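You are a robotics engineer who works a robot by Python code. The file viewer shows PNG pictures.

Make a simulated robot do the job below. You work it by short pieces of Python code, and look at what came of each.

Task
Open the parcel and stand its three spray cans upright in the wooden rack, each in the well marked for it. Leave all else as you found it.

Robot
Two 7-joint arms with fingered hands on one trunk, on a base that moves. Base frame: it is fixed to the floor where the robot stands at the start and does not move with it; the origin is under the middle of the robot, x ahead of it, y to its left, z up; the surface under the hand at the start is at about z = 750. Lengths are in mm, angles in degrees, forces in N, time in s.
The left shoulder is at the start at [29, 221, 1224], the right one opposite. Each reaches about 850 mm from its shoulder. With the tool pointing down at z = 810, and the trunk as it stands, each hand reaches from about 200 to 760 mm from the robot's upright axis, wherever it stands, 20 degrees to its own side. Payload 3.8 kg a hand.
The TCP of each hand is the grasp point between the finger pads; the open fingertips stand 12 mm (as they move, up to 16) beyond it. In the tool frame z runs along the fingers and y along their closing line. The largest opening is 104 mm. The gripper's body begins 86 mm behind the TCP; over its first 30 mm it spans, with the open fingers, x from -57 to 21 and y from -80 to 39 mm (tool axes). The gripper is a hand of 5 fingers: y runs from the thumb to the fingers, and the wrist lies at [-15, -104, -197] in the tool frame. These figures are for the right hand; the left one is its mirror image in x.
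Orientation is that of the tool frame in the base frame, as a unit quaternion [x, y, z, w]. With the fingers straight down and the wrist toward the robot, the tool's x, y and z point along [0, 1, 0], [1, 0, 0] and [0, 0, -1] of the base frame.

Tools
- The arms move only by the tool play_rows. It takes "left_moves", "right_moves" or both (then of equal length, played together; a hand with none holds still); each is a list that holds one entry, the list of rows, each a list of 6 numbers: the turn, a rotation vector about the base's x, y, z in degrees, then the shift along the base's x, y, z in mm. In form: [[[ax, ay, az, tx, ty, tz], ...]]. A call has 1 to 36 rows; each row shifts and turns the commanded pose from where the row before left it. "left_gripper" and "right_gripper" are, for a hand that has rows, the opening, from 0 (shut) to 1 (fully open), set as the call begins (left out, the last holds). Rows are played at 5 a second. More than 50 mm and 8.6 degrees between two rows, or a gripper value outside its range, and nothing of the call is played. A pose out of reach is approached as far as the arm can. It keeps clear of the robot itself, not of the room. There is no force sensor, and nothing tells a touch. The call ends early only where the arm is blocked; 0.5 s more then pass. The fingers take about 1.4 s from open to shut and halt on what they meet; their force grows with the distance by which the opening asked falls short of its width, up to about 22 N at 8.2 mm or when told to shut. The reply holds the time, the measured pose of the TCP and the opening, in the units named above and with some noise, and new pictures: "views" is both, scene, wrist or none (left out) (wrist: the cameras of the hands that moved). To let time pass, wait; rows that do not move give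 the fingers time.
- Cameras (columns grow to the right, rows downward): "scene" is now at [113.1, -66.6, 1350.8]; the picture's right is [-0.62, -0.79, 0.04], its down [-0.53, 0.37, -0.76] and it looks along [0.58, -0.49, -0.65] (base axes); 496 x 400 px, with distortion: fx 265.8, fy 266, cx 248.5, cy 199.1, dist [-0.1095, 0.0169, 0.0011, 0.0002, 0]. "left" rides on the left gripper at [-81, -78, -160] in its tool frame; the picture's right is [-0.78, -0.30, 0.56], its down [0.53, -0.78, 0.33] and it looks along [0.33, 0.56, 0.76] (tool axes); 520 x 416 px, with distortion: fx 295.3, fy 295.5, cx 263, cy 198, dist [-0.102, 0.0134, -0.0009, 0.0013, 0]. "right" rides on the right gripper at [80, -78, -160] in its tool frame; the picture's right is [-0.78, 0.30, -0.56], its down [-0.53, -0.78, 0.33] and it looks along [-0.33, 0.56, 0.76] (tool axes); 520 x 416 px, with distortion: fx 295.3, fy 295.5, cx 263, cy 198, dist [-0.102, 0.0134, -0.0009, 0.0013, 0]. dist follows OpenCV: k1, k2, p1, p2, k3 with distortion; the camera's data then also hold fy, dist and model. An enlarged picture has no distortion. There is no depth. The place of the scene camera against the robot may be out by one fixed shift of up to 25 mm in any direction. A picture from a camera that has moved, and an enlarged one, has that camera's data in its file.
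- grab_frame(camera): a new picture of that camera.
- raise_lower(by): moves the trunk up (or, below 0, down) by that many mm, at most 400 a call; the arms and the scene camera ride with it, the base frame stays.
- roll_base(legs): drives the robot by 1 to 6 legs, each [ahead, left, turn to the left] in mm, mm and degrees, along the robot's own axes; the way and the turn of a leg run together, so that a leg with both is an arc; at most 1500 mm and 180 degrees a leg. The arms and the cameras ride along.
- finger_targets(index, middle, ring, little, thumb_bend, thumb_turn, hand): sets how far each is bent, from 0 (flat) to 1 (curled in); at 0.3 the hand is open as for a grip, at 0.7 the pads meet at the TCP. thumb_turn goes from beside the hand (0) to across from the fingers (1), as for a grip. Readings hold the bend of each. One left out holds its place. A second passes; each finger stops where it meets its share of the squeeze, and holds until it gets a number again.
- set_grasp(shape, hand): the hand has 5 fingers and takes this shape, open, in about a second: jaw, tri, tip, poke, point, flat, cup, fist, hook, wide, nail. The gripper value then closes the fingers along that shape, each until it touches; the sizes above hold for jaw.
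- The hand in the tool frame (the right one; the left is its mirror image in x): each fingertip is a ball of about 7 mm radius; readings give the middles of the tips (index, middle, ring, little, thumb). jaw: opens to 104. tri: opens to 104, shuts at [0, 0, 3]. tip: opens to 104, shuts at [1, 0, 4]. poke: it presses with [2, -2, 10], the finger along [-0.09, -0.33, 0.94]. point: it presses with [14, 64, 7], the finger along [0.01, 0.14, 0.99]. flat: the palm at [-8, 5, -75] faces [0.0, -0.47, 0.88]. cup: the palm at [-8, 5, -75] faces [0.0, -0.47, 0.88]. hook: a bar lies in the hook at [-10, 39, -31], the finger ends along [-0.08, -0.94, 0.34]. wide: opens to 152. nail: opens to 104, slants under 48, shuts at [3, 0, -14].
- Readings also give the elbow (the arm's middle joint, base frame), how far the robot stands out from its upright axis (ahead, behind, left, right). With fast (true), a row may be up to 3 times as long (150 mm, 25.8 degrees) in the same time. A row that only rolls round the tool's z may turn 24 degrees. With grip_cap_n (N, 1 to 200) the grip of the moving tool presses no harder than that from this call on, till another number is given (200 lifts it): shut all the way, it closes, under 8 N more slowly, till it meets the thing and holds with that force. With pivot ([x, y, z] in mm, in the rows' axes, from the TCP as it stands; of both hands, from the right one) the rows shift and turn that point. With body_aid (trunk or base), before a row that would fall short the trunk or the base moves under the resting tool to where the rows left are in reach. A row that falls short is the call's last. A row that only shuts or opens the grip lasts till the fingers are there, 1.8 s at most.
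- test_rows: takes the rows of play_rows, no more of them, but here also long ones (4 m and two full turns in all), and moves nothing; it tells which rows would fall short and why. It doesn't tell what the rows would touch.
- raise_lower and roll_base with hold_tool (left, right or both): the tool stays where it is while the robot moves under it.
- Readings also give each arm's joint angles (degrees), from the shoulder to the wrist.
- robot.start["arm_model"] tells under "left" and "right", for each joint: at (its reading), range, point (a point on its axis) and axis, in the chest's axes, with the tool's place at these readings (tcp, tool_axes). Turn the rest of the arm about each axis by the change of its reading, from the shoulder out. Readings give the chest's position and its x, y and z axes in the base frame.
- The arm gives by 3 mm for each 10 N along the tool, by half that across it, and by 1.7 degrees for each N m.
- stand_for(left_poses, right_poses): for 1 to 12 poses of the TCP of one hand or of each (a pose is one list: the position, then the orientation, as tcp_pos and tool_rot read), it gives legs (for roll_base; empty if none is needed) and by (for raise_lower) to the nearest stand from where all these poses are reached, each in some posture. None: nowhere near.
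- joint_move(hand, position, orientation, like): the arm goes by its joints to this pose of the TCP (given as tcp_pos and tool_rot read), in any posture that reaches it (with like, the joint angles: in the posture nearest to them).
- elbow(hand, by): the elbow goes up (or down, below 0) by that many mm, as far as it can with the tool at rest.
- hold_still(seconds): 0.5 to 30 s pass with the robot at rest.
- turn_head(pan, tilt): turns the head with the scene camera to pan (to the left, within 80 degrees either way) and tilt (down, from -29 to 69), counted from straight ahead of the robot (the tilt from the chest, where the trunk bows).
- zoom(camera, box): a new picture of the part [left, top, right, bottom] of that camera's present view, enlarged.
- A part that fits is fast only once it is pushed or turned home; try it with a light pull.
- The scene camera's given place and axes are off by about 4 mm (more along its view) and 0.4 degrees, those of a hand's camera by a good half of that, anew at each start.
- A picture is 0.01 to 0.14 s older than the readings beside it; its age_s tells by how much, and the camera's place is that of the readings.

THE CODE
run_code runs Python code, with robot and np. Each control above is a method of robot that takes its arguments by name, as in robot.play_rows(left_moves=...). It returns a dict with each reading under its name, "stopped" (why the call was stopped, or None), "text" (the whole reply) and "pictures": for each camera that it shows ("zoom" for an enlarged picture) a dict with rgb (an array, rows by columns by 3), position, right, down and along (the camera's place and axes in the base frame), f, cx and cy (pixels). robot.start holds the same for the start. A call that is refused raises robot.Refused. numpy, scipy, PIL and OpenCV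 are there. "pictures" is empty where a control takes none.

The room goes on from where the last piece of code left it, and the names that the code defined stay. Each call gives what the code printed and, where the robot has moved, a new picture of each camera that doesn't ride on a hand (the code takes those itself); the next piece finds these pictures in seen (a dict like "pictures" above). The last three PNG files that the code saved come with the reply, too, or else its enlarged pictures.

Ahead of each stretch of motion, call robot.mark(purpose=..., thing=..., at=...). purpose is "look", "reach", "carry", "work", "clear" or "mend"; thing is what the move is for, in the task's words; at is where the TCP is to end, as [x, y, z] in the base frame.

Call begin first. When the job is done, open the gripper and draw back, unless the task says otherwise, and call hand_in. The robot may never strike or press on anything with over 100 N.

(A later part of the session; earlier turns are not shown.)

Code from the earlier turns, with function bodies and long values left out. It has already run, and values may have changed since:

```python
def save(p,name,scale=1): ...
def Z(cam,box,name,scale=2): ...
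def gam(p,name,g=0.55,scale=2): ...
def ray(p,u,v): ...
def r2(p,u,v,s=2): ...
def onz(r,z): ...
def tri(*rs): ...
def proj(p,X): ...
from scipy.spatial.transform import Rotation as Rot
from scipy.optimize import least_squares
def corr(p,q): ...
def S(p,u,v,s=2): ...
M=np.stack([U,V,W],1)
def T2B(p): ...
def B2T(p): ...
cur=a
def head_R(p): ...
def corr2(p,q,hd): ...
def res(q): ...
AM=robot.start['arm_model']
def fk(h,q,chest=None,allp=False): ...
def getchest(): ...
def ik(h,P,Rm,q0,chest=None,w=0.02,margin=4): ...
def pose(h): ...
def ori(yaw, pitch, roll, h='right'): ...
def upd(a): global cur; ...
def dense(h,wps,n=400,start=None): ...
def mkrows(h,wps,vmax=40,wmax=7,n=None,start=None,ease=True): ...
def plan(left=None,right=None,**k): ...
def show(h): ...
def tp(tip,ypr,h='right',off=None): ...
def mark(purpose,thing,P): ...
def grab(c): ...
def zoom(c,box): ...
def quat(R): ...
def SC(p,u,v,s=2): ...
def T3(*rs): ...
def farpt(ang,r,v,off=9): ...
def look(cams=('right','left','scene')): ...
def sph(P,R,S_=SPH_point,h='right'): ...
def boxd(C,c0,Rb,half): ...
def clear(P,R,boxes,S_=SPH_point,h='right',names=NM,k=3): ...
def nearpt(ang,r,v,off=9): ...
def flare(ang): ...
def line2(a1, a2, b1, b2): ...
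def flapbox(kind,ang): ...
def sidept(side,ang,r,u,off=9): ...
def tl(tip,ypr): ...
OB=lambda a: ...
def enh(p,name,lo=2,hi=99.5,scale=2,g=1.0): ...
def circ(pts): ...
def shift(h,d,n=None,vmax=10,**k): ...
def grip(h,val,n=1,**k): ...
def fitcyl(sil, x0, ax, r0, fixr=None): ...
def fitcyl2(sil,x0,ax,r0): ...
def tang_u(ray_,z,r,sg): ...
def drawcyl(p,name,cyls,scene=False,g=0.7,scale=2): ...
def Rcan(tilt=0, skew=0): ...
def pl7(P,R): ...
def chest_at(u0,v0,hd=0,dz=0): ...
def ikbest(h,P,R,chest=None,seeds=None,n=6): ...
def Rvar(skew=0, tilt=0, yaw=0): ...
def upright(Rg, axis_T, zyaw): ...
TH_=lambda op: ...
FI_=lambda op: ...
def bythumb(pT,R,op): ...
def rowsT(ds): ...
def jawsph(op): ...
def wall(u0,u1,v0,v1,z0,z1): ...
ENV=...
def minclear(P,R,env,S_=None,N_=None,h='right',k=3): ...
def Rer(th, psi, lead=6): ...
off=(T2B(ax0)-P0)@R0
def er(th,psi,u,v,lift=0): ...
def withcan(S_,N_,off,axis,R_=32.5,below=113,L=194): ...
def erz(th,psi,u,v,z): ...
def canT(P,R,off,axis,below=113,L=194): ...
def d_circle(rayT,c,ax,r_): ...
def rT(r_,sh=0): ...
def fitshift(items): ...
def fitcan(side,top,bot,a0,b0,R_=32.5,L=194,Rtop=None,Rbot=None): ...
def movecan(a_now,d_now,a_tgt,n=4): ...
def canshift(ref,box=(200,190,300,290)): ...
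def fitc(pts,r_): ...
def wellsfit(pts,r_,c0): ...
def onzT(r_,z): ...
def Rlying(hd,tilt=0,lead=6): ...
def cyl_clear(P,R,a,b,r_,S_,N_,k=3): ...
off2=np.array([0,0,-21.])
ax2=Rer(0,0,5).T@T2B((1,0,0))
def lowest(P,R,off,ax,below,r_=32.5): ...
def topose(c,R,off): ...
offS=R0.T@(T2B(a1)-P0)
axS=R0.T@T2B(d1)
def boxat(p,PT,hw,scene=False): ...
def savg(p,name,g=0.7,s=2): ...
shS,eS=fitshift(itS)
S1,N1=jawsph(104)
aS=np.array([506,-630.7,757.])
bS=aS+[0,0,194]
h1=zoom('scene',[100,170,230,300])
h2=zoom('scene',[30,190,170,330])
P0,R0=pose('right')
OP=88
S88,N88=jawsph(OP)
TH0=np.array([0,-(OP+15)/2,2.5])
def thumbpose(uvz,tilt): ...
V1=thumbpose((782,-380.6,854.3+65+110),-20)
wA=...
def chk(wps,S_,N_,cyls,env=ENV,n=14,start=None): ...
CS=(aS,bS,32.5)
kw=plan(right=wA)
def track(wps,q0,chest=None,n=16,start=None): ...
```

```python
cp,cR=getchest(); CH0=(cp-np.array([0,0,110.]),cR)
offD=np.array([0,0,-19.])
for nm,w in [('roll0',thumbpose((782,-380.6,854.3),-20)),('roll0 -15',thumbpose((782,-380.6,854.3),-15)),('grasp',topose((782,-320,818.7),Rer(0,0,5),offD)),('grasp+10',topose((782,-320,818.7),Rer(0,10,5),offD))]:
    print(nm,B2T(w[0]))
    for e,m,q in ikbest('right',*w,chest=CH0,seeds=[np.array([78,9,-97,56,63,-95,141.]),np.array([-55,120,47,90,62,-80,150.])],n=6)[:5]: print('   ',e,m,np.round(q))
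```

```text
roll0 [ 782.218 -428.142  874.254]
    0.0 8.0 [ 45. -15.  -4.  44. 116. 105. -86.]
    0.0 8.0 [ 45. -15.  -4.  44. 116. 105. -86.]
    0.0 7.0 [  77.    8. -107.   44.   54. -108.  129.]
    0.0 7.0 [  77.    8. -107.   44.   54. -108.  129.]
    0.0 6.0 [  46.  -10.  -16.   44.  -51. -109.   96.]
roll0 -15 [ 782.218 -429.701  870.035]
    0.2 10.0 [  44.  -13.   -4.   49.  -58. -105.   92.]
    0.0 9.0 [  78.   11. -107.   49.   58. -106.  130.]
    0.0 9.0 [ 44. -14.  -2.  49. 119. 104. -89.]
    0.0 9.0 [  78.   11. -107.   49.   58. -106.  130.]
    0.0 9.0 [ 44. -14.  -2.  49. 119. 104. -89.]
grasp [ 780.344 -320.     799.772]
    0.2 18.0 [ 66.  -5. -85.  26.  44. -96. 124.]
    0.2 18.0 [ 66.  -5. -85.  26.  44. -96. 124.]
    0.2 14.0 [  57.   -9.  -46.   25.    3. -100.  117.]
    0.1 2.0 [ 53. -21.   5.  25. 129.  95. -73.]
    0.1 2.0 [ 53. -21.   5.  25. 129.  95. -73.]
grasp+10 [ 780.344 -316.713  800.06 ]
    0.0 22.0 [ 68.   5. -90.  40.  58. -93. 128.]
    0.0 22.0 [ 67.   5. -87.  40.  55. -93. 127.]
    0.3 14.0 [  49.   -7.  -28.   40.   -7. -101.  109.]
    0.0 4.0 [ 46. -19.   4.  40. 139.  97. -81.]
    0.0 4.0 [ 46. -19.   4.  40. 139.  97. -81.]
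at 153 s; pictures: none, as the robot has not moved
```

```python
V1=thumbpose((782,-380.6,854.3+70+110),-18)
wA=[(P0+R0@np.array([0,0,-70.])+[0,0,12],R0),(T2B((495,-700,960)),Rer(88,58,5)),(T2B((560,-690,1050)),Rer(80,55,5))]
chk(wA,S88,N88,[CS],n=9)
kw=plan(right=wA); print(len(kw['right_moves'][0])); print(robot.test_rows(**kw)['text'])
qa=track(wA,cur['right_joint angles'],n=9)
for seed in ([77,8,-107,44,54,-108,129],[46,-10,-16,44,-51,-109,96],[55,-5,-50,60,0,-109,110]):
    qb,e1,e2=ik('right',*V1,seed); print('target',np.round(qb),e1,e2)
    for s in np.linspace(0,1,9):
        q=qa+(qb-qa)*s; p,r,pts=fk('right',q,allp=True); print('  ',np.round(B2T(p)),'elbow',np.round(B2T(pts[3])),'wrist',np.round(B2T(pts[5])),minclear(p,r,ENV,S88,N88,k=1),cyl_clear(p,r,*CS,S88,N88,k=1))
```

```text
[ 518. -614.  863.] rack/l0:17 table/l0:68 | t3:11
[ 493. -646.  869.] rack/l0:24 table/l0:75 | i0:11
[ 481. -669.  883.] rack/l0:37 table/l0:88 | i0:26
[ 486. -684.  905.] rack/l0:59 table/l0:110 | t0:26
[ 492. -696.  940.] rack/l0:92 table/l0:143 | t0:26
[ 497. -701.  971.] rack/l0:121 table/l0:172 | t0:31
[ 511. -702.  998.] rack/l0:148 table/l0:199 | t0:47
[ 533. -698. 1025.] rack/l0:173 table/l0:224 | t0:71
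[ 560. -690. 1050.] rack/l0:200 table/l0:248 | t0:98
8
every row is in reach
right fingertips at the last pose, as now bent (base frame): [[319.0, -855.0, 1051.0], [315.0, -856.0, 1034.0], [311.0, -860.0, 1018.0], [304.0, -875.0, 1005.0], [285.0, -810.0, 1055.0]]
[ 518. -614.  863.] [-30.  48. -11.  63.  13.  59. 112.] 0.0 0.0
[ 493. -646.  869.] [-32.  50. -10.  58.  14.  65. 114.] 0.0 0.0
[ 481. -669.  883.] [-34.  52.  -8.  57.  15.  68. 116.] 0.0 0.0
[ 486. -684.  905.] [-37.  55.  -6.  59.  17.  68. 118.] 0.0 0.0
[ 492. -696.  940.] [-45.  59.  -0.  65.  21.  66. 120.] 0.0 0.0
[ 497. -701.  971.] [-56.  62.   9.  72.  24.  63. 122.] 0.0 0.0
[ 511. -702.  998.] [-62.  57.  24.  80.  12.  55. 132.] 0.0 0.0
[ 533. -698. 1025.] [-62.  52.  34.  87.  -1.  47. 144.] 0.0 0.0
[ 560. -690. 1050.] [-62.  51.  39.  94. -11.  40. 156.] 0.0 0.0
target [  89.   13. -114.   57.   65. -111.  131.] 0.006382407611614141 0.0005776227540210416
   [ 560. -690. 1050.] elbow [ 107. -655. 1241.] wrist [ 364. -792. 1087.] rack/l0:200 t0:98
   [ 611. -698.  971.] elbow [ 132. -635. 1179.] wrist [ 394. -738. 1009.] rack/l4:116 t2:43
   [ 669. -643.  883.] elbow [ 181. -610. 1128.] wrist [ 457. -656.  955.] rack/l5:47 flange-40
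   [ 724. -530.  821.] elbow [ 249. -584. 1098.] wrist [ 536. -557.  938.] table/l1:2 wrist-8
   [ 756. -402.  799.] elbow [ 326. -556. 1093.] wrist [ 610. -457.  959.] R/palm-20 wrist115
   [ 760. -312.  808.] elbow [ 402. -528. 1117.] wrist [ 668. -369. 1004.] wR/i5:-4 wrist225
   [ 757. -296.  842.] elbow [ 467. -501. 1166.] wrist [ 710. -305. 1061.] wR/l3:19 l5:290
   [ 768. -347.  917.] elbow [ 514. -476. 1236.] wrist [ 747. -271. 1126.] R/i0:33 l3:270
   [ 782. -429. 1053.] elbow [ 536. -454. 1319.] wrist [ 784. -268. 1208.] R/t0:161 l0:276
target [  46.  -15.   -4.   57.  -65. -111.   82.] 0.007066045760092717 0.0008678572782782556
   [ 560. -690. 1050.] elbow [ 107. -655. 1241.] wrist [ 364. -792. 1087.] rack/l0:200 t0:98
   [ 578. -766.  991.] elbow [ 109. -627. 1187.] wrist [ 362. -784. 1047.] rack/l0:162 t1:71
   [ 588. -811.  924.] elbow [ 132. -594. 1135.] wrist [ 385. -755. 1000.] rack/t0:114 t2:89
   [ 605. -813.  860.] elbow [ 174. -556. 1091.] wrist [ 436. -706.  960.] rack/t1:64 wrist16
   [ 639. -773.  815.] elbow [ 232. -515. 1063.] wrist [ 512. -640.  942.] table/t0:48 wrist-64
   [ 687. -701.  808.] elbow [ 298. -472. 1055.] wrist [ 600. -558.  957.] table/t0:39 wrist31
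   [ 737. -613.  848.] elbow [ 365. -427. 1071.] wrist [ 686. -466. 1009.] R/t1:24 edge124
   [ 774. -520.  934.] elbow [ 423. -382. 1107.] wrist [ 752. -368. 1096.] R/t0:63 l1:192
   [ 782. -429. 1053.] elbow [ 466. -338. 1161.] wrist [ 784. -268. 1208.] R/t0:161 l0:276
target [  46.  -15.   -4.   57.  -65. -111.   82.] 0.017614586025707934 0.0069583447943232695
   [ 560. -690. 1050.] elbow [ 107. -655. 1241.] wrist [ 364. -792. 1087.] rack/l0:200 t0:98
   [ 578. -766.  991.] elbow [ 109. -627. 1187.] wrist [ 362. -784. 1047.] rack/l0:162 t1:71
   [ 588. -811.  924.] elbow [ 132. -594. 1135.] wrist [ 385. -755. 1000.] rack/t0:114 t2:89
   [ 605. -813.  860.] elbow [ 174. -556. 1091.] wrist [ 436. -706.  960.] rack/t1:64 wrist16
   [ 639. -773.  815.] elbow [ 232. -515. 1063.] wrist [ 512. -640.  942.] table/t0:48 wrist-64
   [ 687. -701.  808.] elbow [ 298. -472. 1055.] wrist [ 600. -558.  957.] table/t0:39 wrist31
   [ 737. -613.  848.] elbow [ 365. -427. 1071.] wrist [ 686. -466. 1009.] R/t1:24 edge124
   [ 774. -520.  934.] elbow [ 423. -382. 1107.] wrist [ 752. -368. 1096.] R/t0:63 l1:192
   [ 782. -429. 1053.] elbow [ 466. -338. 1161.] wrist [ 784. -268. 1208.] R/t0:161 l0:276
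at 153 s; pictures: scene
```

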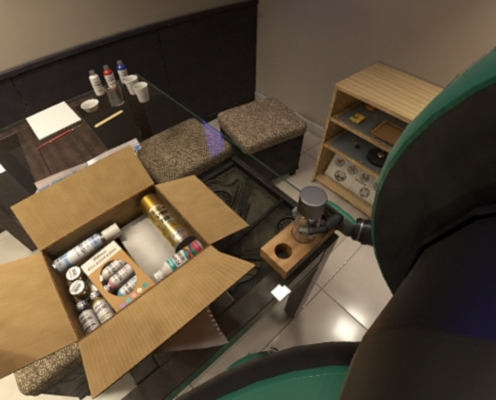

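```python
def swivel(P,R,q0,chest=None,sgn=-1,steps=12,dz=20):
    q=np.array(q0,float); rg=np.array(AM['right']['range']); out=[]
    for k in range(steps):
        z0=fk('right',q,chest,True)[2][3][2]
        def f(x):
            p,r,pts=fk('right',x,chest,True); return np.r_[p-P,np.degrees(Rot.from_matrix(r@R.T).as_rotvec())*3,(pts[3][2]-(z0+sgn*dz))*0.1,(x-q)*0.01]
        s=least_squares(f,np.clip(q,rg[:,0]+3.1,rg[:,1]-3.1),bounds=(rg[:,0]+3,rg[:,1]-3)); q=s.x; out.append(q.copy())
        print(np.round(q),np.round(B2T(fk('right',q,chest,True)[2][3])),round(np.linalg.norm(s.fun[:6]),1))
    return out
wE=(T2B((520,-700,1020)),Rer(85,55,5))
qe,_,_=ik('right',*wE,[-62,55,30,84,5,50,140]); print(np.round(qe))
qs=swivel(*wE,qe)
```

```text
[-62.  51.  32.  86.   3.  50. 139.]
[-57.  46.  34.  86.  -7.  50. 146.] [  98. -639. 1217.] 0.0
[-53.  42.  36.  86. -17.  51. 152.] [  94. -624. 1197.] 0.0
[-49.  38.  39.  86. -26.  53. 158.] [  94. -609. 1177.] 0.0
[-44.  33.  42.  86. -35.  56. 163.] [  97. -593. 1157.] 0.0
[-40.  29.  45.  86. -44.  59. 168.] [ 103. -576. 1137.] 0.0
[-38.  28.  46.  86. -47.  60. 169.] [ 107. -570. 1130.] 0.3
[-38.  28.  46.  86. -47.  61. 169.] [ 107. -569. 1130.] 0.5
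[-38.  28.  46.  86. -47.  61. 169.] [ 107. -569. 1130.] 0.5
[-38.  28.  46.  86. -47.  61. 169.] [ 107. -569. 1130.] 0.5
[-38.  28.  46.  86. -47.  61. 169.] [ 107. -569. 1130.] 0.5
[-38.  28.  46.  86. -47.  61. 169.] [ 107. -569. 1130.] 0.5
[-38.  28.  46.  86. -47.  61. 169.] [ 107. -569. 1130.] 0.5
at 153 s; pictures: none, as the robot has not moved
```

```python
import re,time
W1=(P0+R0@np.array([0,0,-70.])+[0,0,12],R0)
tail=[V1,thumbpose((782,-380.6,854.3+110),-18),topose((782,-320,818.7+110),Rer(0,0,5),offD)]
def tst(wps,n=30,start=None):
    t=robot.test_rows(right_moves=[mkrows('right',wps,n=n,start=start)])['text'].split('\n')[0]; return t
cands={
'a':[(T2B((520,-700,1000)),Rer(88,55,5)),(T2B((680,-585,1060)),Rer(85,45,5)),(T2B((750,-440,1080)),Rer(60,15,5))],
'b':[(T2B((520,-700,1000)),Rer(88,55,5)),(T2B((680,-585,1060)),Rer(90,20,5)),(T2B((770,-420,1080)),Rer(70,0,5))],
'c':[(T2B((540,-710,960)),Rer(90,45,5)),(T2B((680,-620,1040)),Rer(90,10,5)),(T2B((770,-450,1060)),Rer(60,-10,5))],
'd':[(T2B((540,-710,960)),Rer(90,55,5)),(T2B((680,-600,1040)),Rer(90,55,5)),(T2B((770,-380,1050)),Rer(70,40,5))],
'e':[(T2B((500,-700,1000)),Rer(90,58,5)),(T2B((560,-560,1060)),Rer(90,70,5)),(T2B((720,-350,1060)),Rer(70,50,5))],
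}
for k,c in cands.items():
    t0=time.time(); print(k,tst([W1]+c+tail)[:260],round(time.time()-t0,1))
```

```text
a every row is in reach 0.4
b every row is in reach 1.8
c every row is in reach 1.5
d every row is in reach 0.4
e every row is in reach 0.4
at 153 s; pictures: scene
```

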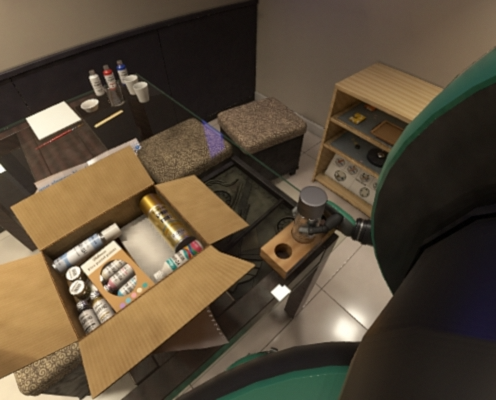

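```python
wA=[W1,(T2B((505,-700,985)),Rer(88,55,5)),(T2B((680,-585,1075)),Rer(85,45,5)),(T2B((750,-440,1085)),Rer(60,15,5)),V1]
chk(wA,S88,N88,[CS],n=22)
kw=plan(right=wA); print(len(kw['right_moves'][0])); print(robot.test_rows(**kw)['text'])
print(tst(wA+tail[1:],n=36))
q=track(wA,cur['right_joint angles'],n=20)
```

```text
[ 518. -614.  863.] rack/l0:17 table/l0:68 | t3:11
[ 485. -659.  876.] rack/l0:30 table/l0:81 | i0:18
[ 486. -683.  904.] rack/l0:58 table/l0:109 | t0:25
[ 498. -698.  958.] rack/l0:110 table/l0:161 | t0:21
[ 510. -698.  995.] rack/l0:146 table/l0:197 | t0:41
[ 540. -681. 1022.] rack/l0:173 table/l0:224 | t0:64
[ 584. -654. 1045.] rack/l5:199 near/t0:236 | edge75
[ 632. -623. 1063.] rack/edge218 R/l0:231 | heel77
[ 671. -593. 1073.] R/l0:225 rack/edge233 | heel87
[ 696. -564. 1078.] R/l0:218 near/wrist219 | heel103
[ 715. -525. 1081.] near/wrist199 R/l0:210 | heel131
[ 730. -485. 1083.] near/wrist196 R/l0:203 | edge167
[ 742. -453. 1085.] R/l0:197 wR/l0:203 | l5:199
[ 750. -440. 1085.] R/l0:197 wR/l0:200 | l5:218
[ 757. -437. 1084.] R/l0:203 wR/l0:205 | l3:231
[ 764. -435. 1083.] R/r0:208 wR/r0:209 | l3:240
[ 769. -433. 1080.] R/t0:204 wR/t0:205 | l3:250
[ 774. -432. 1077.] R/t0:198 wR/t0:198 | l1:258
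[ 777. -430. 1072.] R/t0:190 wR/t0:191 | l0:263
[ 780. -430. 1067.] R/t0:182 wR/t0:182 | l0:268
[ 782. -429. 1060.] R/t0:172 wR/t0:172 | l0:272
[ 782. -429. 1053.] R/t0:161 wR/t0:162 | l0:276
27
every row is in reach
right fingertips at the last pose, as now bent (base frame): [[592.0, -689.0, 1057.0], [576.0, -684.0, 1059.0], [560.0, -680.0, 1064.0], [546.0, -680.0, 1079.0], [606.0, -636.0, 1040.0]]
every row is in reach
[ 518. -614.  863.] [-30.  48. -11.  63.  13.  59. 112.] 0.0 0.0
[ 483. -662.  878.] [-33.  51.  -9.  57.  15.  67. 115.] 0.0 0.0
[ 488. -686.  915.] [-41.  56.  -3.  62.  19.  66. 118.] 0.0 0.0
[ 502. -700.  973.] [-57.  60.  12.  75.  23.  60. 121.] 0.0 0.0
[ 520. -692. 1007.] [-62.  54.  26.  85.  14.  51. 128.] 0.0 0.0
[ 562. -668. 1035.] [-62.  52.  31.  96.  12.  38. 131.] 0.0 0.0
[ 615. -635. 1057.] [-57.  53.  29. 104.  14.  24. 130.] 0.0 0.0
[ 662. -600. 1071.] [-46.  53.  23. 109.  14.  11. 128.] 0.0 0.0
[ 692. -570. 1077.] [-37.  49.  18. 114.  11.  -5. 126.] 0.0 0.0
[ 714. -528. 1081.] [-26.  43.  10. 122.   4. -28. 126.] 0.0 0.0
[ 731. -483. 1083.] [-14.  36.  -1. 126.  -5. -50. 125.] 0.0 0.0
[ 743. -450. 1085.] [ -3.  28. -11. 126. -14. -68. 123.] 0.0 0.0
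[ 752. -439. 1085.] [  6.  23. -17. 122. -19. -82. 120.] 0.0 0.0
[ 760. -437. 1084.] [ 14.  20. -20. 117. -20. -93. 114.] 0.0 0.0
[ 766. -434. 1082.] [  21.   17.  -23.  111.  -21. -102.  109.] 0.0 0.0
[ 772. -432. 1078.] [  28.   14.  -26.  103.  -23. -109.  105.] 0.0 0.0
[ 776. -431. 1074.] [  31.    5.  -21.   94.  -35. -111.   95.] 0.0 0.0
[ 779. -430. 1068.] [  35.   -4.  -15.   83.  -47. -111.   87.] 0.0 0.0
[ 782. -429. 1061.] [  39.  -11.  -10.   71.  -57. -111.   83.] 0.0 0.0
[ 782. -429. 1053.] [  46.  -15.   -4.   57.  -65. -111.   82.] 0.0 0.0
at 153 s; pictures: scene
```

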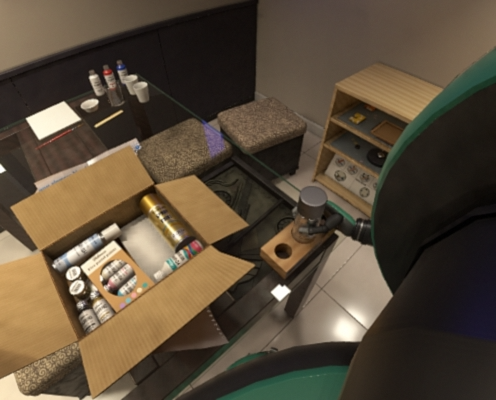

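```python
mark('clear','silver spray can',W1[0])
grip('right',0.86)
show('right')
ok=cur['right_opening']>80
if ok:
    wA=[W1,(T2B((500,-705,985)),Rer(88,55,5)),(T2B((680,-585,1075)),Rer(85,45,5)),(T2B((750,-440,1085)),Rer(60,15,5)),V1]
    kw=plan(right=wA); t=robot.test_rows(**kw)['text']; print(t[:80])
    if t.startswith('every'):
        mark('reach','gold spray can',V1[0]-np.array([0,0,110]))
        upd(robot.play_rows(**kw)); show('right')
        if not cur['stopped']:
            upd(robot.raise_lower(by=-110)); show('right'); show('left')
d=look(('right','scene'))
```

```text
right tcp [ 517.907 -613.291  862.7  ] open 92.3 q [-30.4, 48.3, -10.8, 63.0, 13.6, 58.9, 111.6] elbow [ 166.96  -628.647 1152.6  ] bend [0.35, 0.36, 0.35, 0.32, 0.34, 0.98]
  tips [[ 564.09  -635.125  867.929]
 [ 562.842 -638.866  850.739]
 [ 560.903 -645.907  836.434]
 [ 553.152 -664.685  823.042]
 [ 474.043 -583.098  862.214]]
every row is in reach
right fingertips at the last pose, as now bent (base frame
right tcp [ 781.32  -428.758 1053.3  ] open 92.4 q [46.0, -9.7, -13.0, 57.6, -55.1, -115.2, 84.3] elbow [ 470.528 -357.579 1155.5  ] bend [0.35, 0.36, 0.35, 0.36, 0.34, 0.98]
  tips [[ 786.583 -478.764 1063.72 ]
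 [ 769.137 -478.746 1066.304]
 [ 754.307 -478.81  1072.471]
 [ 740.845 -471.559 1087.845]
 [ 780.616 -379.784 1033.179]]
right tcp [ 780.971 -428.669  943.6  ] open 92.4 q [44.7, -12.5, -9.2, 65.2, -62.5, -114.8, 79.8] elbow [ 468.757 -347.074 1029.8  ] bend [0.35, 0.36, 0.35, 0.36, 0.34, 0.98]
  tips [[ 786.218 -478.68   954.002]
 [ 768.756 -478.68   956.484]
 [ 753.891 -478.763  962.564]
 [ 740.332 -471.538  977.867]
 [ 780.341 -379.675  923.522]]
left tcp [ 691.038  129.792 1051.6  ] open 3.3 q [22.9, 58.4, 3.0, 104.7, 90.9, -85.5, -36.6] elbow [ 339.17   275.906 1093.4  ] bend [0.69, 0.69, 0.71, 0.46, 0.69, 1.0]
  tips [[ 691.694  118.354 1050.284]
 [ 704.542  130.55  1046.679]
 [ 714.389  142.107 1051.49 ]
 [ 748.743  122.235 1067.868]
 [ 686.175  133.997 1048.4  ]]
at 162 s; pictures: scene, a.png, b.png
```

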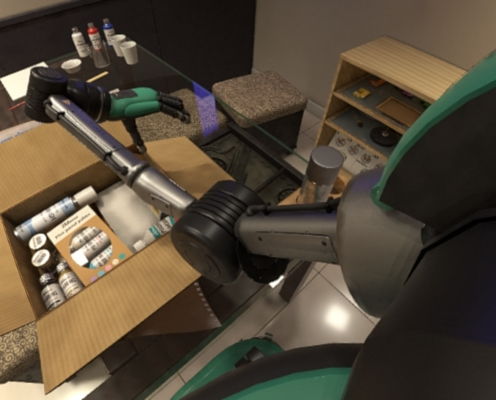

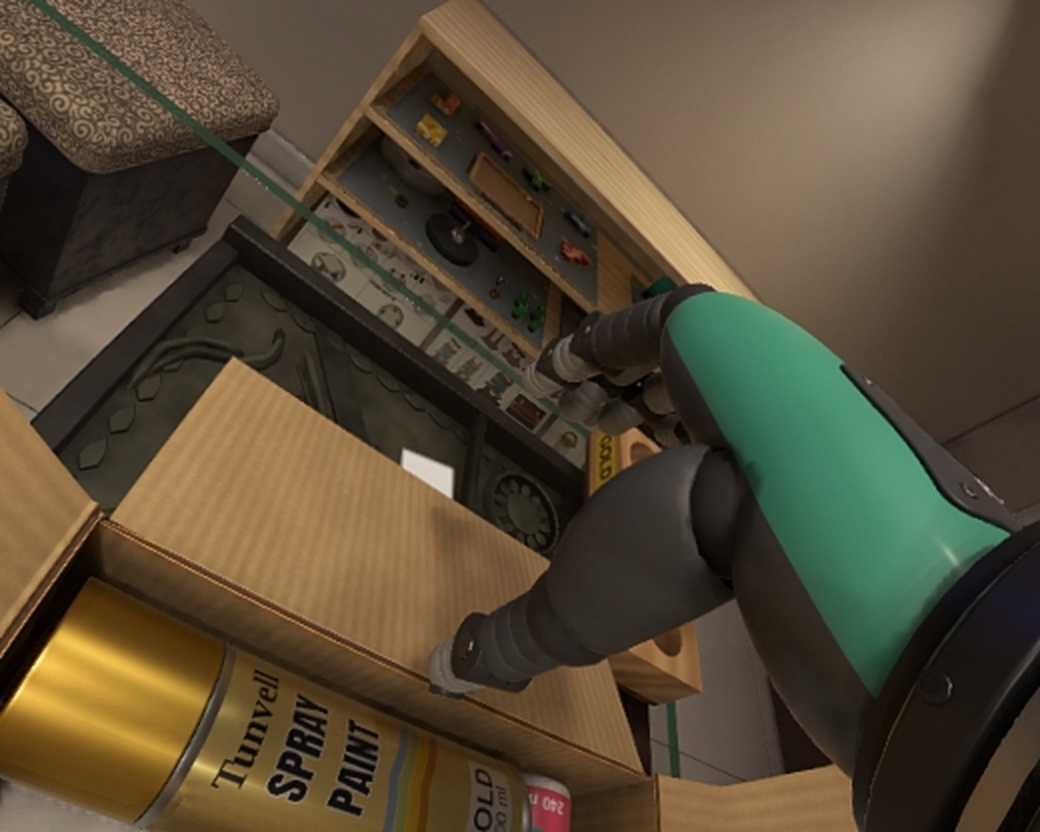

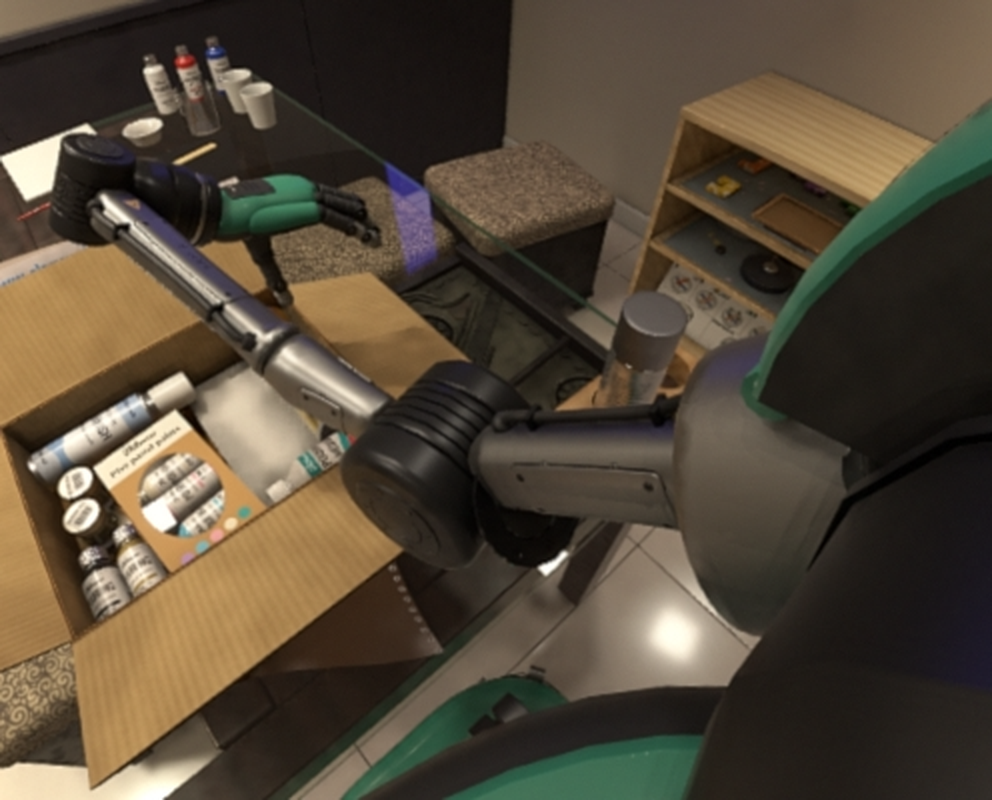

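```python
pr=d['right']
drawcyl(pr,'a.png',[(np.array([679,-364,818.7]),np.array([873,-364,818.7]),32.3)])
R_can=32.3; RT=7.3
TH1=np.array(cur['right_fingertips'][4]); print(cur['right_fingertips'])
def thumbpose(uvz,tilt): R=Rer(0,tilt,5); return (T2B(uvz)-R@TH1,R)
def cyc(th,th0=22,v0=-364,pen=2.5,u=782):
    vc=v0+(R_can+RT)*np.radians(th0-th); r=R_can+RT-pen
    return (u,vc-r*np.sin(np.radians(th)),818.7+r*np.cos(np.radians(th))),vc
wR=[thumbpose(cyc(22)[0],-18)]+[thumbpose(cyc(t)[0],-18) for t in (10,0,-12,-25)]+[thumbpose(cyc(-40,pen=1)[0],-17)]
vc=cyc(-40)[1]; print(vc)
wD=[thumbpose((782,vc+47,838),-9),topose((782,vc,818.7+20),Rer(0,-2,5),offD),topose((782,vc,818.7),Rer(0,0,5),offD)]
S92,N92=jawsph(90)
for w in wR+wD:
    print(np.round(B2T(w[0]),1),'thumb',np.round(B2T(w[0]+w[1]@TH1),1),minclear(*w,ENV,S92,N92))
def track2(wps,q0,n=12):
    P,R=dense('right',wps,n=n); q=np.array(q0,float)
    for p,r in zip(P,R):
        q,e1,e2=ik('right',p,r.as_matrix(),q,margin=0.3); pts=B2T(fk('right',q,None,True)[2]) if False else fk('right',q,None,True)[2]@M
        seg=pts[3]+np.linspace(0,1,12)[:,None]*(pts[5]-pts[3])
        print(np.round(B2T(p)),np.round(q),round(e1,1),'elbow',np.round(pts[3]),'near flap',np.round(boxd(seg,*ENV['near']).min()))
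track2(wR+wD,cur['right_joint angles'])
print(tst(wR+wD,n=24))
```

```text
[[5.5, 50.8, 5.1], [-12.1, 51.5, 4.2], [-27.4, 53.4, -0.3], [-42.3, 51.2, -15.9], [-0.1, -52.8, 4.0]]
-321.14867620503526
[ 782.4 -426.9  873.2] thumb [ 782.  -377.9  853.1] wR/t0:11 R/t0:13 far/cam73
[ 782.4 -411.1  875.3] thumb [ 782.  -362.1  855.2] wR/t0:27 R/t0:28 far/cam74
[ 782.4 -397.8  875.9] thumb [ 782.  -348.8  855.8] R/i0:29 wR/t0:40 far/cam75
[ 782.4 -381.8  875.1] thumb [ 782.  -332.8  855. ] R/i0:24 wR/i0:32 far/cam74
[ 782.4 -364.8  872.4] thumb [ 782.  -315.8  852.3] R/i0:16 wR/i0:18 far/cam72
[ 782.4 -345.7  867.5] thumb [ 782.  -296.3  848.3] R/i0:6 wR/i0:7 far/cam70
[ 782.4 -325.7  850.2] thumb [ 782.  -274.1  838. ] wR/i1:8 R/i1:9 far/cam69
[ 780.3 -321.8  819.8] thumb [ 779.9 -269.2  814. ] wR/i3:7 R/r3:8 far/cam55
[ 780.3 -321.1  799.8] thumb [ 779.9 -268.3  795.8] wR/i3:7 R/l3:13 table/i0:40
[ 781. -429.  944.] [  45.  -13.   -9.   65.  -63. -115.   80.] 0.0 elbow [ 470. -348. 1031.] near flap 113.0
[ 781. -429.  905.] [  43.  -13.   -8.   60.  -61. -111.   85.] 0.0 elbow [ 465. -347. 1025.] near flap 109.0
[ 782. -428.  881.] [  43.  -13.   -8.   56.  -61. -109.   89.] 0.0 elbow [ 464. -347. 1025.] near flap 107.0
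[ 782. -427.  873.] [  44.  -13.   -7.   54.  -60. -108.   90.] 0.0 elbow [ 465. -346. 1026.] near flap 108.0
[ 782. -403.  876.] [  45.  -15.   -8.   51.  -61. -109.   92.] 0.0 elbow [ 469. -335. 1034.] near flap 115.0
[ 782. -379.  875.] [  47.  -18.   -8.   47.  -61. -110.   95.] 0.0 elbow [ 473. -323. 1044.] near flap 125.0
[ 782. -355.  870.] [  50.  -20.   -8.   41.  -60. -110.   99.] 0.0 elbow [ 478. -312. 1057.] near flap 136.0
[ 783. -338.  864.] [  51.  -22.   -6.   39.  -59. -109.  101.] 0.0 elbow [ 480. -306. 1063.] near flap 143.0
[ 783. -328.  855.] [  51.  -22.   -4.   40.  -57. -108.  101.] 0.0 elbow [ 478. -304. 1063.] near flap 142.0
[ 782. -324.  842.] [  49.  -22.   -3.   42.  -55. -106.  101.] 0.0 elbow [ 474. -305. 1057.] near flap 136.0
[ 780. -322.  823.] [  48.  -22.   -1.   43.  -52. -103.  101.] 0.0 elbow [ 471. -308. 1050.] near flap 129.0
[ 780. -321.  800.] [  48.  -21.    1.   40.  -50. -100.  102.] 0.0 elbow [ 471. -312. 1049.] near flap 126.0
every row is in reach
at 162 s; pictures: scene, a.png
```

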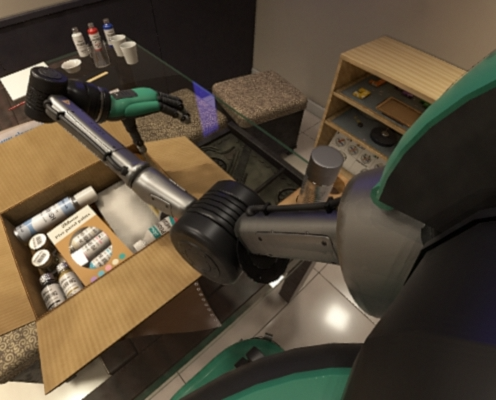

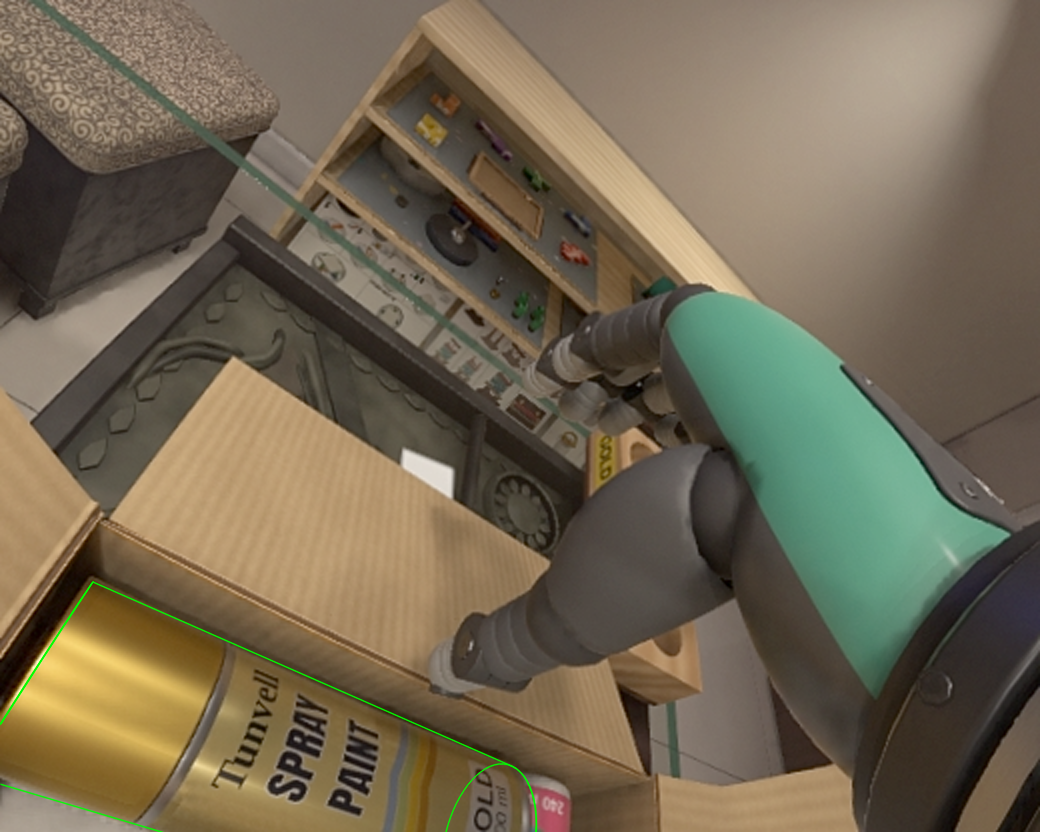

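```python
c_=lambda t,pen=2.5: cyc(t,th0=24,pen=pen)[0]
w0=thumbpose(c_(24),-18)
wR=[thumbpose(c_(t),-18) for t in (12,0,-12,-25)]+[thumbpose(c_(-40,1.5),-18)]
vc=cyc(-40,th0=24)[1]; print(vc)
r1=mkrows('right',[w0],vmax=22); r2_=mkrows('right',wR,vmax=11,start=w0)
print(len(r1),len(r2_))
mark('reach','gold spray can',w0[0])
upd(robot.play_rows(right_moves=[r1])); show('right'); print(B2T(pose('right')[0]-w0[0]))
mark('work','gold spray can',wR[-1][0])
upd(robot.play_rows(right_moves=[r2_])); show('right'); print(B2T(pose('right')[0]-wR[-1][0]))
pr=grab('right'); ps=grab('scene')
drawcyl(pr,'a.png',[(np.array([679,vc,818.7]),np.array([873,vc,818.7]),32.3)])
h1=zoom('scene',[70,130,210,270]); savg(h1,'b.png')
```

```text
-319.76637543745574
5 9
right tcp [ 784.387 -426.625  877.2  ] open 91.7 q [44.9, -6.9, -18.1, 55.5, -47.6, -113.1, 93.3] elbow [ 476.873 -369.343 1025.1  ] bend [0.35, 0.36, 0.35, 0.36, 0.34, 0.99]
  tips [[ 789.214 -476.719  887.404]
 [ 771.742 -476.599  889.807]
 [ 756.849 -476.598  895.819]
 [ 743.275 -469.34   911.092]
 [ 783.406 -379.708  858.098]]
[1.939 1.452 4.51 ]
right tcp [ 782.655 -343.315  866.7  ] open 91.0 q [53.0, -15.0, -24.8, 38.5, -40.8, -115.0, 105.1] elbow [ 493.686 -328.703 1061.9  ] bend [0.35, 0.36, 0.35, 0.36, 0.35, 0.97]
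  tips [[ 787.503 -393.337  877.248]
 [ 770.053 -393.173  879.805]
 [ 755.214 -393.104  885.948]
 [ 741.785 -385.708  901.284]
 [ 783.51  -294.776  848.17 ]]
[ 0.207  0.948 -1.284]
at 166 s; pictures: scene, a.png, b.png
```

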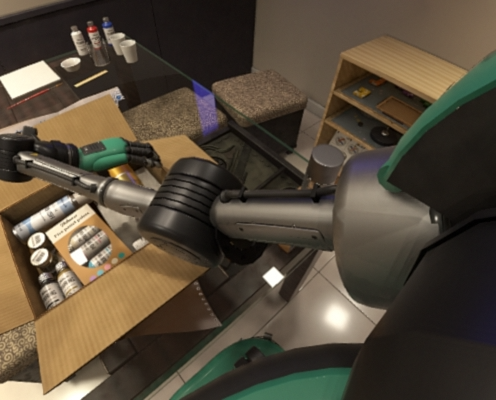

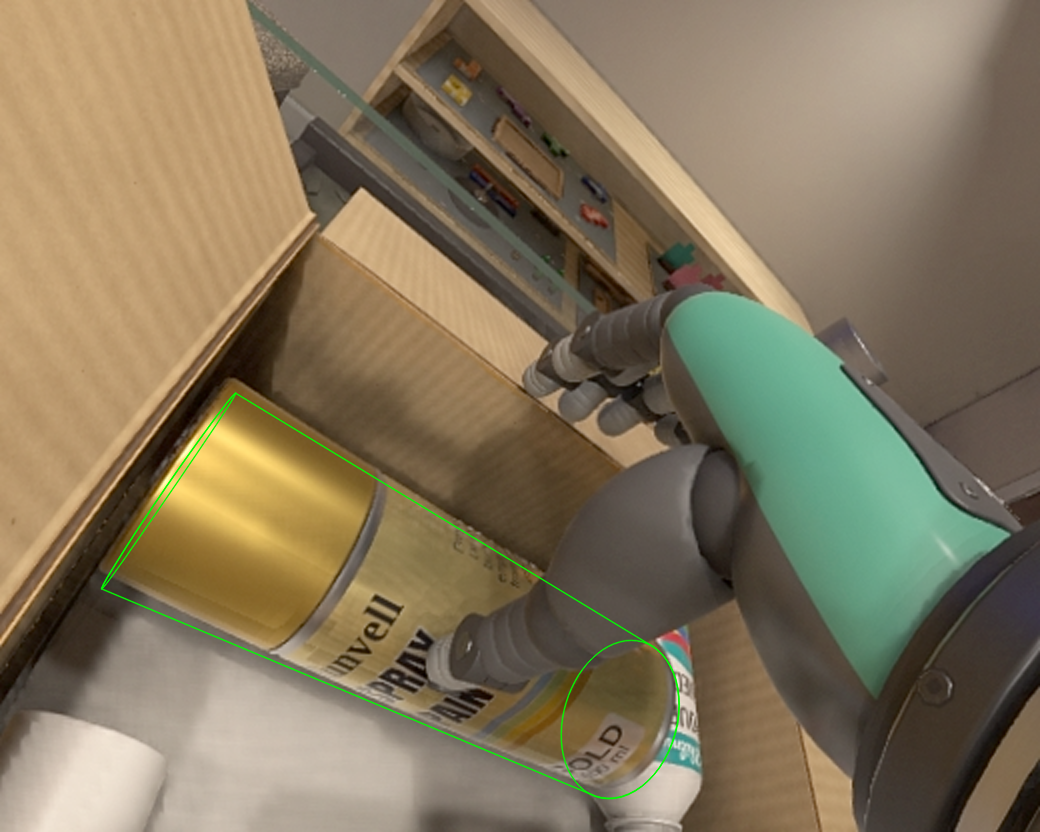

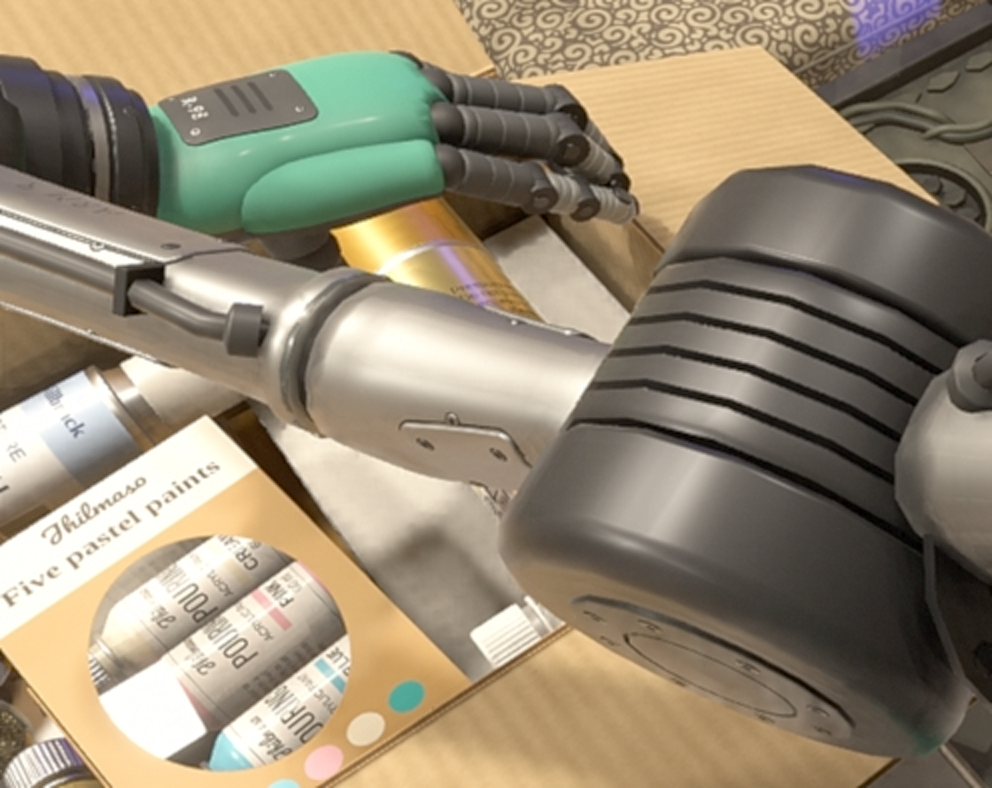

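```python
sil=[rT(r2(pr,*c)) for c in [(236,380),(380,475),(540,566),(105,570),(272,652),(480,742),(590,785)]]
def f(p):
    c=np.array([782,p[0],818.7]); d=np.array([1,p[1],0]); out=[]
    for o,e in sil:
        n=np.cross(d,e); n/=np.linalg.norm(n); out.append(abs((o-c)@n)-32.1)
    return out
s=least_squares(f,[-323,0.001]); print(s.x,s.fun)
vc=s.x[0]; hd=np.degrees(s.x[1])
offD=np.array([0,0,-20.])
wD=[thumbpose((782,vc+45,840),-11),topose((782,vc+1,818.7+22),Rlying(hd,-3,5),offD),topose((782,vc+0.5,818.7),Rlying(hd,0,5),offD)]
P,R=dense('right',wD,n=10)
for p,r in zip(P,R):
    r=r.as_matrix(); print(np.round(B2T(p),1),minclear(p,r,ENV,S92,N92,k=2),cyl_clear(p,r,np.array([679,vc,818.7]),np.array([873,vc,818.7]),32.3,S92,N92))
print(robot.test_rows(**plan(right=wD,vmax=14,wmax=4))['text'])
```

```text
[-323.845   -0.004] [ 0.032 -0.677  1.82  -0.13   0.211  0.381  0.486]
[ 782.7 -343.3  866.7] R/i0:7 wR/i0:7 t0:1 t1:21 t2:38
[ 782.9 -338.5  864.4] wR/i0:5 R/i0:5 t0:5 t1:25 t2:41
[ 783.  -334.2  860.7] wR/i0:4 R/i0:6 t0:8 t1:27 i0:41
[ 782.7 -330.9  856. ] wR/i0:7 R/i0:7 t0:9 t1:28 i0:34
[ 782.  -328.6  850.4] wR/i1:6 R/i1:7 t0:10 t1:28 i0:28
[ 781.3 -326.6  842.6] wR/i1:7 R/m1:7 t0:11 i0:22 m0:22
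[ 780.7 -325.   833.2] wR/i2:7 R/i2:8 t0:11 i0:17 m0:17
[ 780.3 -324.   822.9] wR/i3:6 R/i3:7 t0:12 m0:14 i0:14
[ 780.2 -323.6  811.7] wR/i3:5 R/l3:7 r0:13 l0:13 m0:14
[ 780.3 -323.3  798.8] wR/i3:5 R/l3:12 l0:13 t3:14 r0:15
every row is in reach
right fingertips at the last pose, as now bent (base frame): [[618.0, -614.0, 793.0], [601.0, -608.0, 795.0], [586.0, -605.0, 801.0], [573.0, -598.0, 818.0], [648.0, -515.0, 796.0]]
at 166 s; pictures: scene
```

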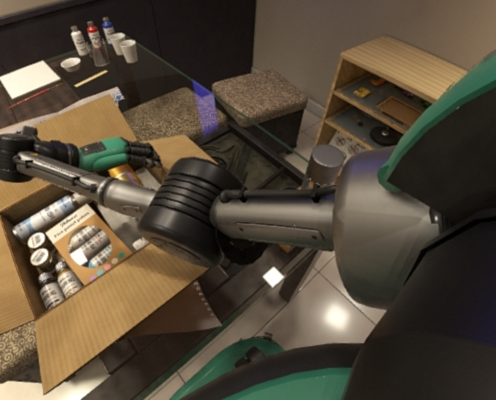

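```python
wD=[thumbpose((782,vc+48,841),-11),topose((782,vc+3,818.7+22),Rlying(hd,-3,5),offD),topose((782,vc+1,818.7),Rlying(hd,0,5),offD)]
mark('reach','gold spray can',wD[-1][0])
upd(robot.play_rows(**plan(right=wD,vmax=14,wmax=4))); show('right'); print(B2T(pose('right')[0]-wD[-1][0]))
err=B2T(pose('right')[0]-wD[-1][0])
pr0=grab('right')
if not cur['stopped'] and np.abs(err).max()<3.5:
    grip('right',0.0,grip_cap_n=200); show('right'); print(cur['right_fingertips'])
pr=grab('right'); savg(pr0,'a.png'); savg(pr,'b.png')
```

```text
right tcp [ 780.07  -322.924  798.1  ] open 89.6 q [50.3, -7.0, -33.9, 43.2, -12.1, -107.1, 112.7] elbow [ 489.354 -360.205 1042.7  ] bend [0.35, 0.36, 0.35, 0.36, 0.36, 0.98]
  tips [[ 784.896 -373.745  792.554]
 [ 767.419 -374.359  794.844]
 [ 752.514 -376.188  800.54 ]
 [ 738.907 -373.929  817.271]
 [ 779.212 -270.517  795.408]]
[-0.187 -0.086 -0.676]
right tcp [ 780.377 -324.405  798.6  ] open 55.3 q [50.3, -7.1, -33.9, 43.2, -12.3, -107.2, 112.6] elbow [ 489.354 -360.205 1042.7  ] bend [0.47, 0.53, 0.52, 0.48, 0.47, 1.0]
  tips [[ 785.975 -361.939  794.385]
 [ 769.161 -353.355  795.605]
 [ 752.882 -356.368  800.507]
 [ 738.961 -362.181  813.852]
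 [ 780.272 -286.908  796.161]]
[[6.1, 37.5, 3.8], [-10.8, 29.0, 3.9], [-27.4, 32.1, 0.3], [-42.3, 38.0, -11.9], [-0.1, -37.5, 2.4]]
at 170 s; pictures: scene, a.png, b.png
```

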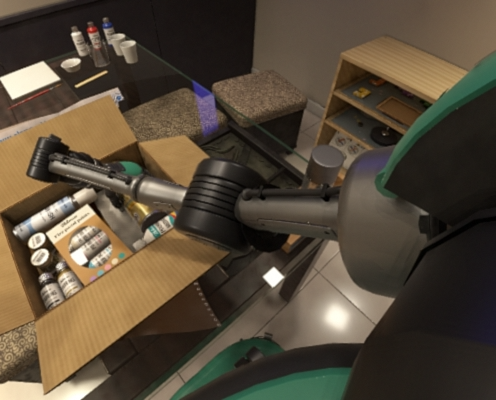

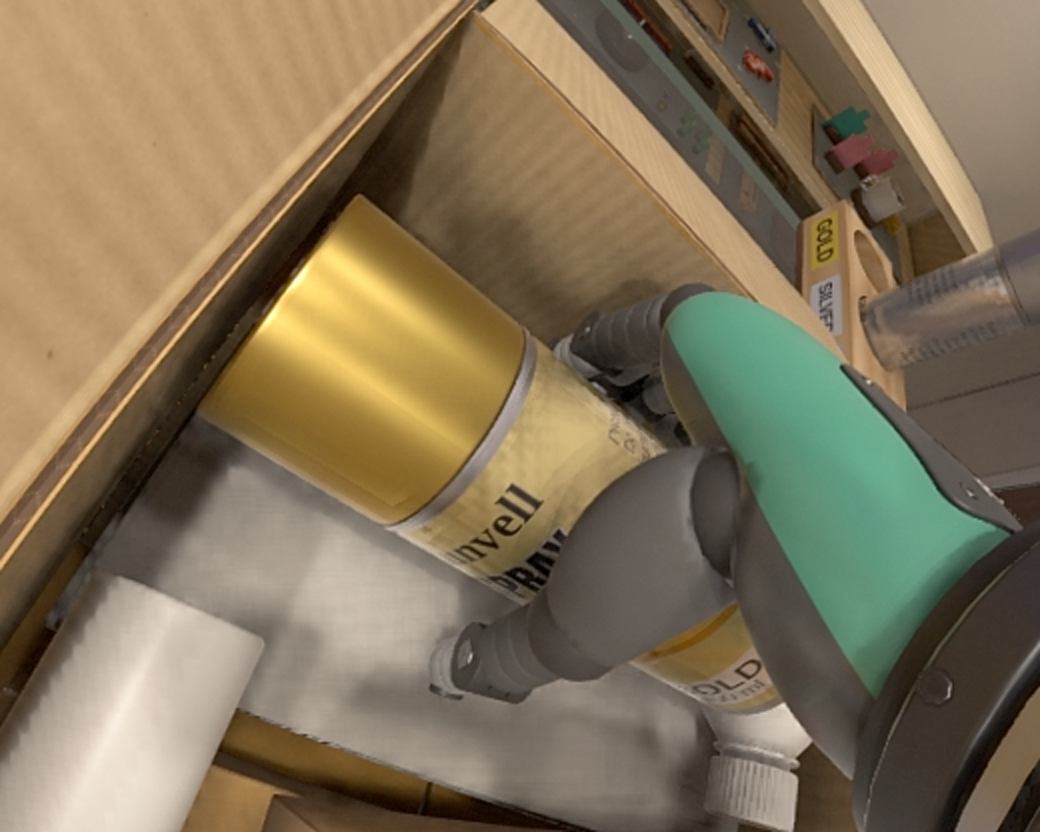

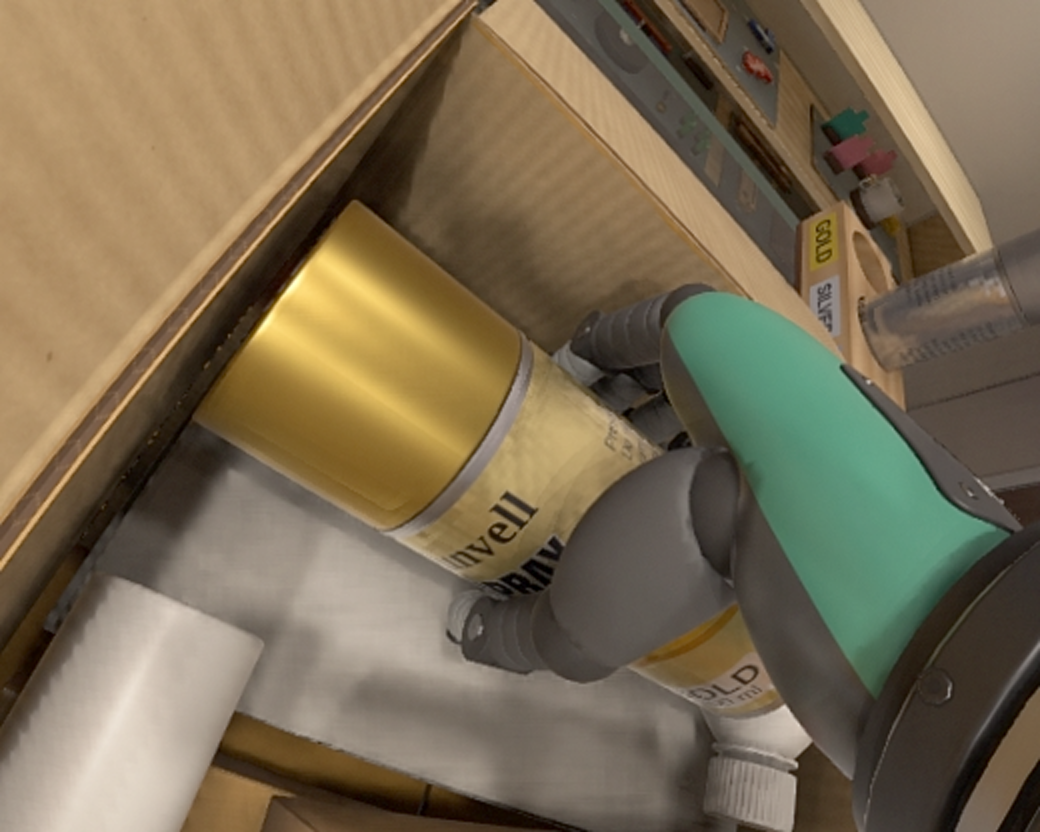

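```python
Pg,Rg=pose('right')
mark('carry','gold spray can',Pg+np.array([0,0,20]))
upd(robot.play_rows(right_moves=rowsT([(0,0,1.5),(0,0,1.5),(0,0,0),(0,0,0),(0,0,0),(0,0,2),(0,0,4),(0,0,6),(0,0,5)]),right_gripper=0.0))
show('right'); print(cur['right_fingertips'])
pr=grab('right'); savg(pr,'a.png')
P1,R1=pose('right')
drawcyl(pr,'b.png',[(np.array([679,vc+1,818.7+20]),np.array([873,vc+1,818.7+20]),32.3)])
```

```text
right tcp [ 781.562 -325.368  817.7  ] open 43.6 q [53.2, -1.9, -44.6, 47.9, 1.1, -111.0, 116.2] elbow [ 497.254 -386.999 1049.5  ] bend [0.55, 0.55, 0.52, 0.5, 0.5, 1.0]
  tips [[ 785.074 -352.182  813.627]
 [ 769.512 -352.376  814.736]
 [ 753.827 -356.279  819.754]
 [ 739.523 -359.917  833.492]
 [ 782.769 -292.968  814.905]]
[[4.0, 26.8, 3.7], [-11.6, 27.1, 3.8], [-27.6, 31.1, 0.0], [-42.9, 34.8, -12.6], [1.2, -32.4, 2.8]]
at 172 s; pictures: scene, a.png, b.png
```

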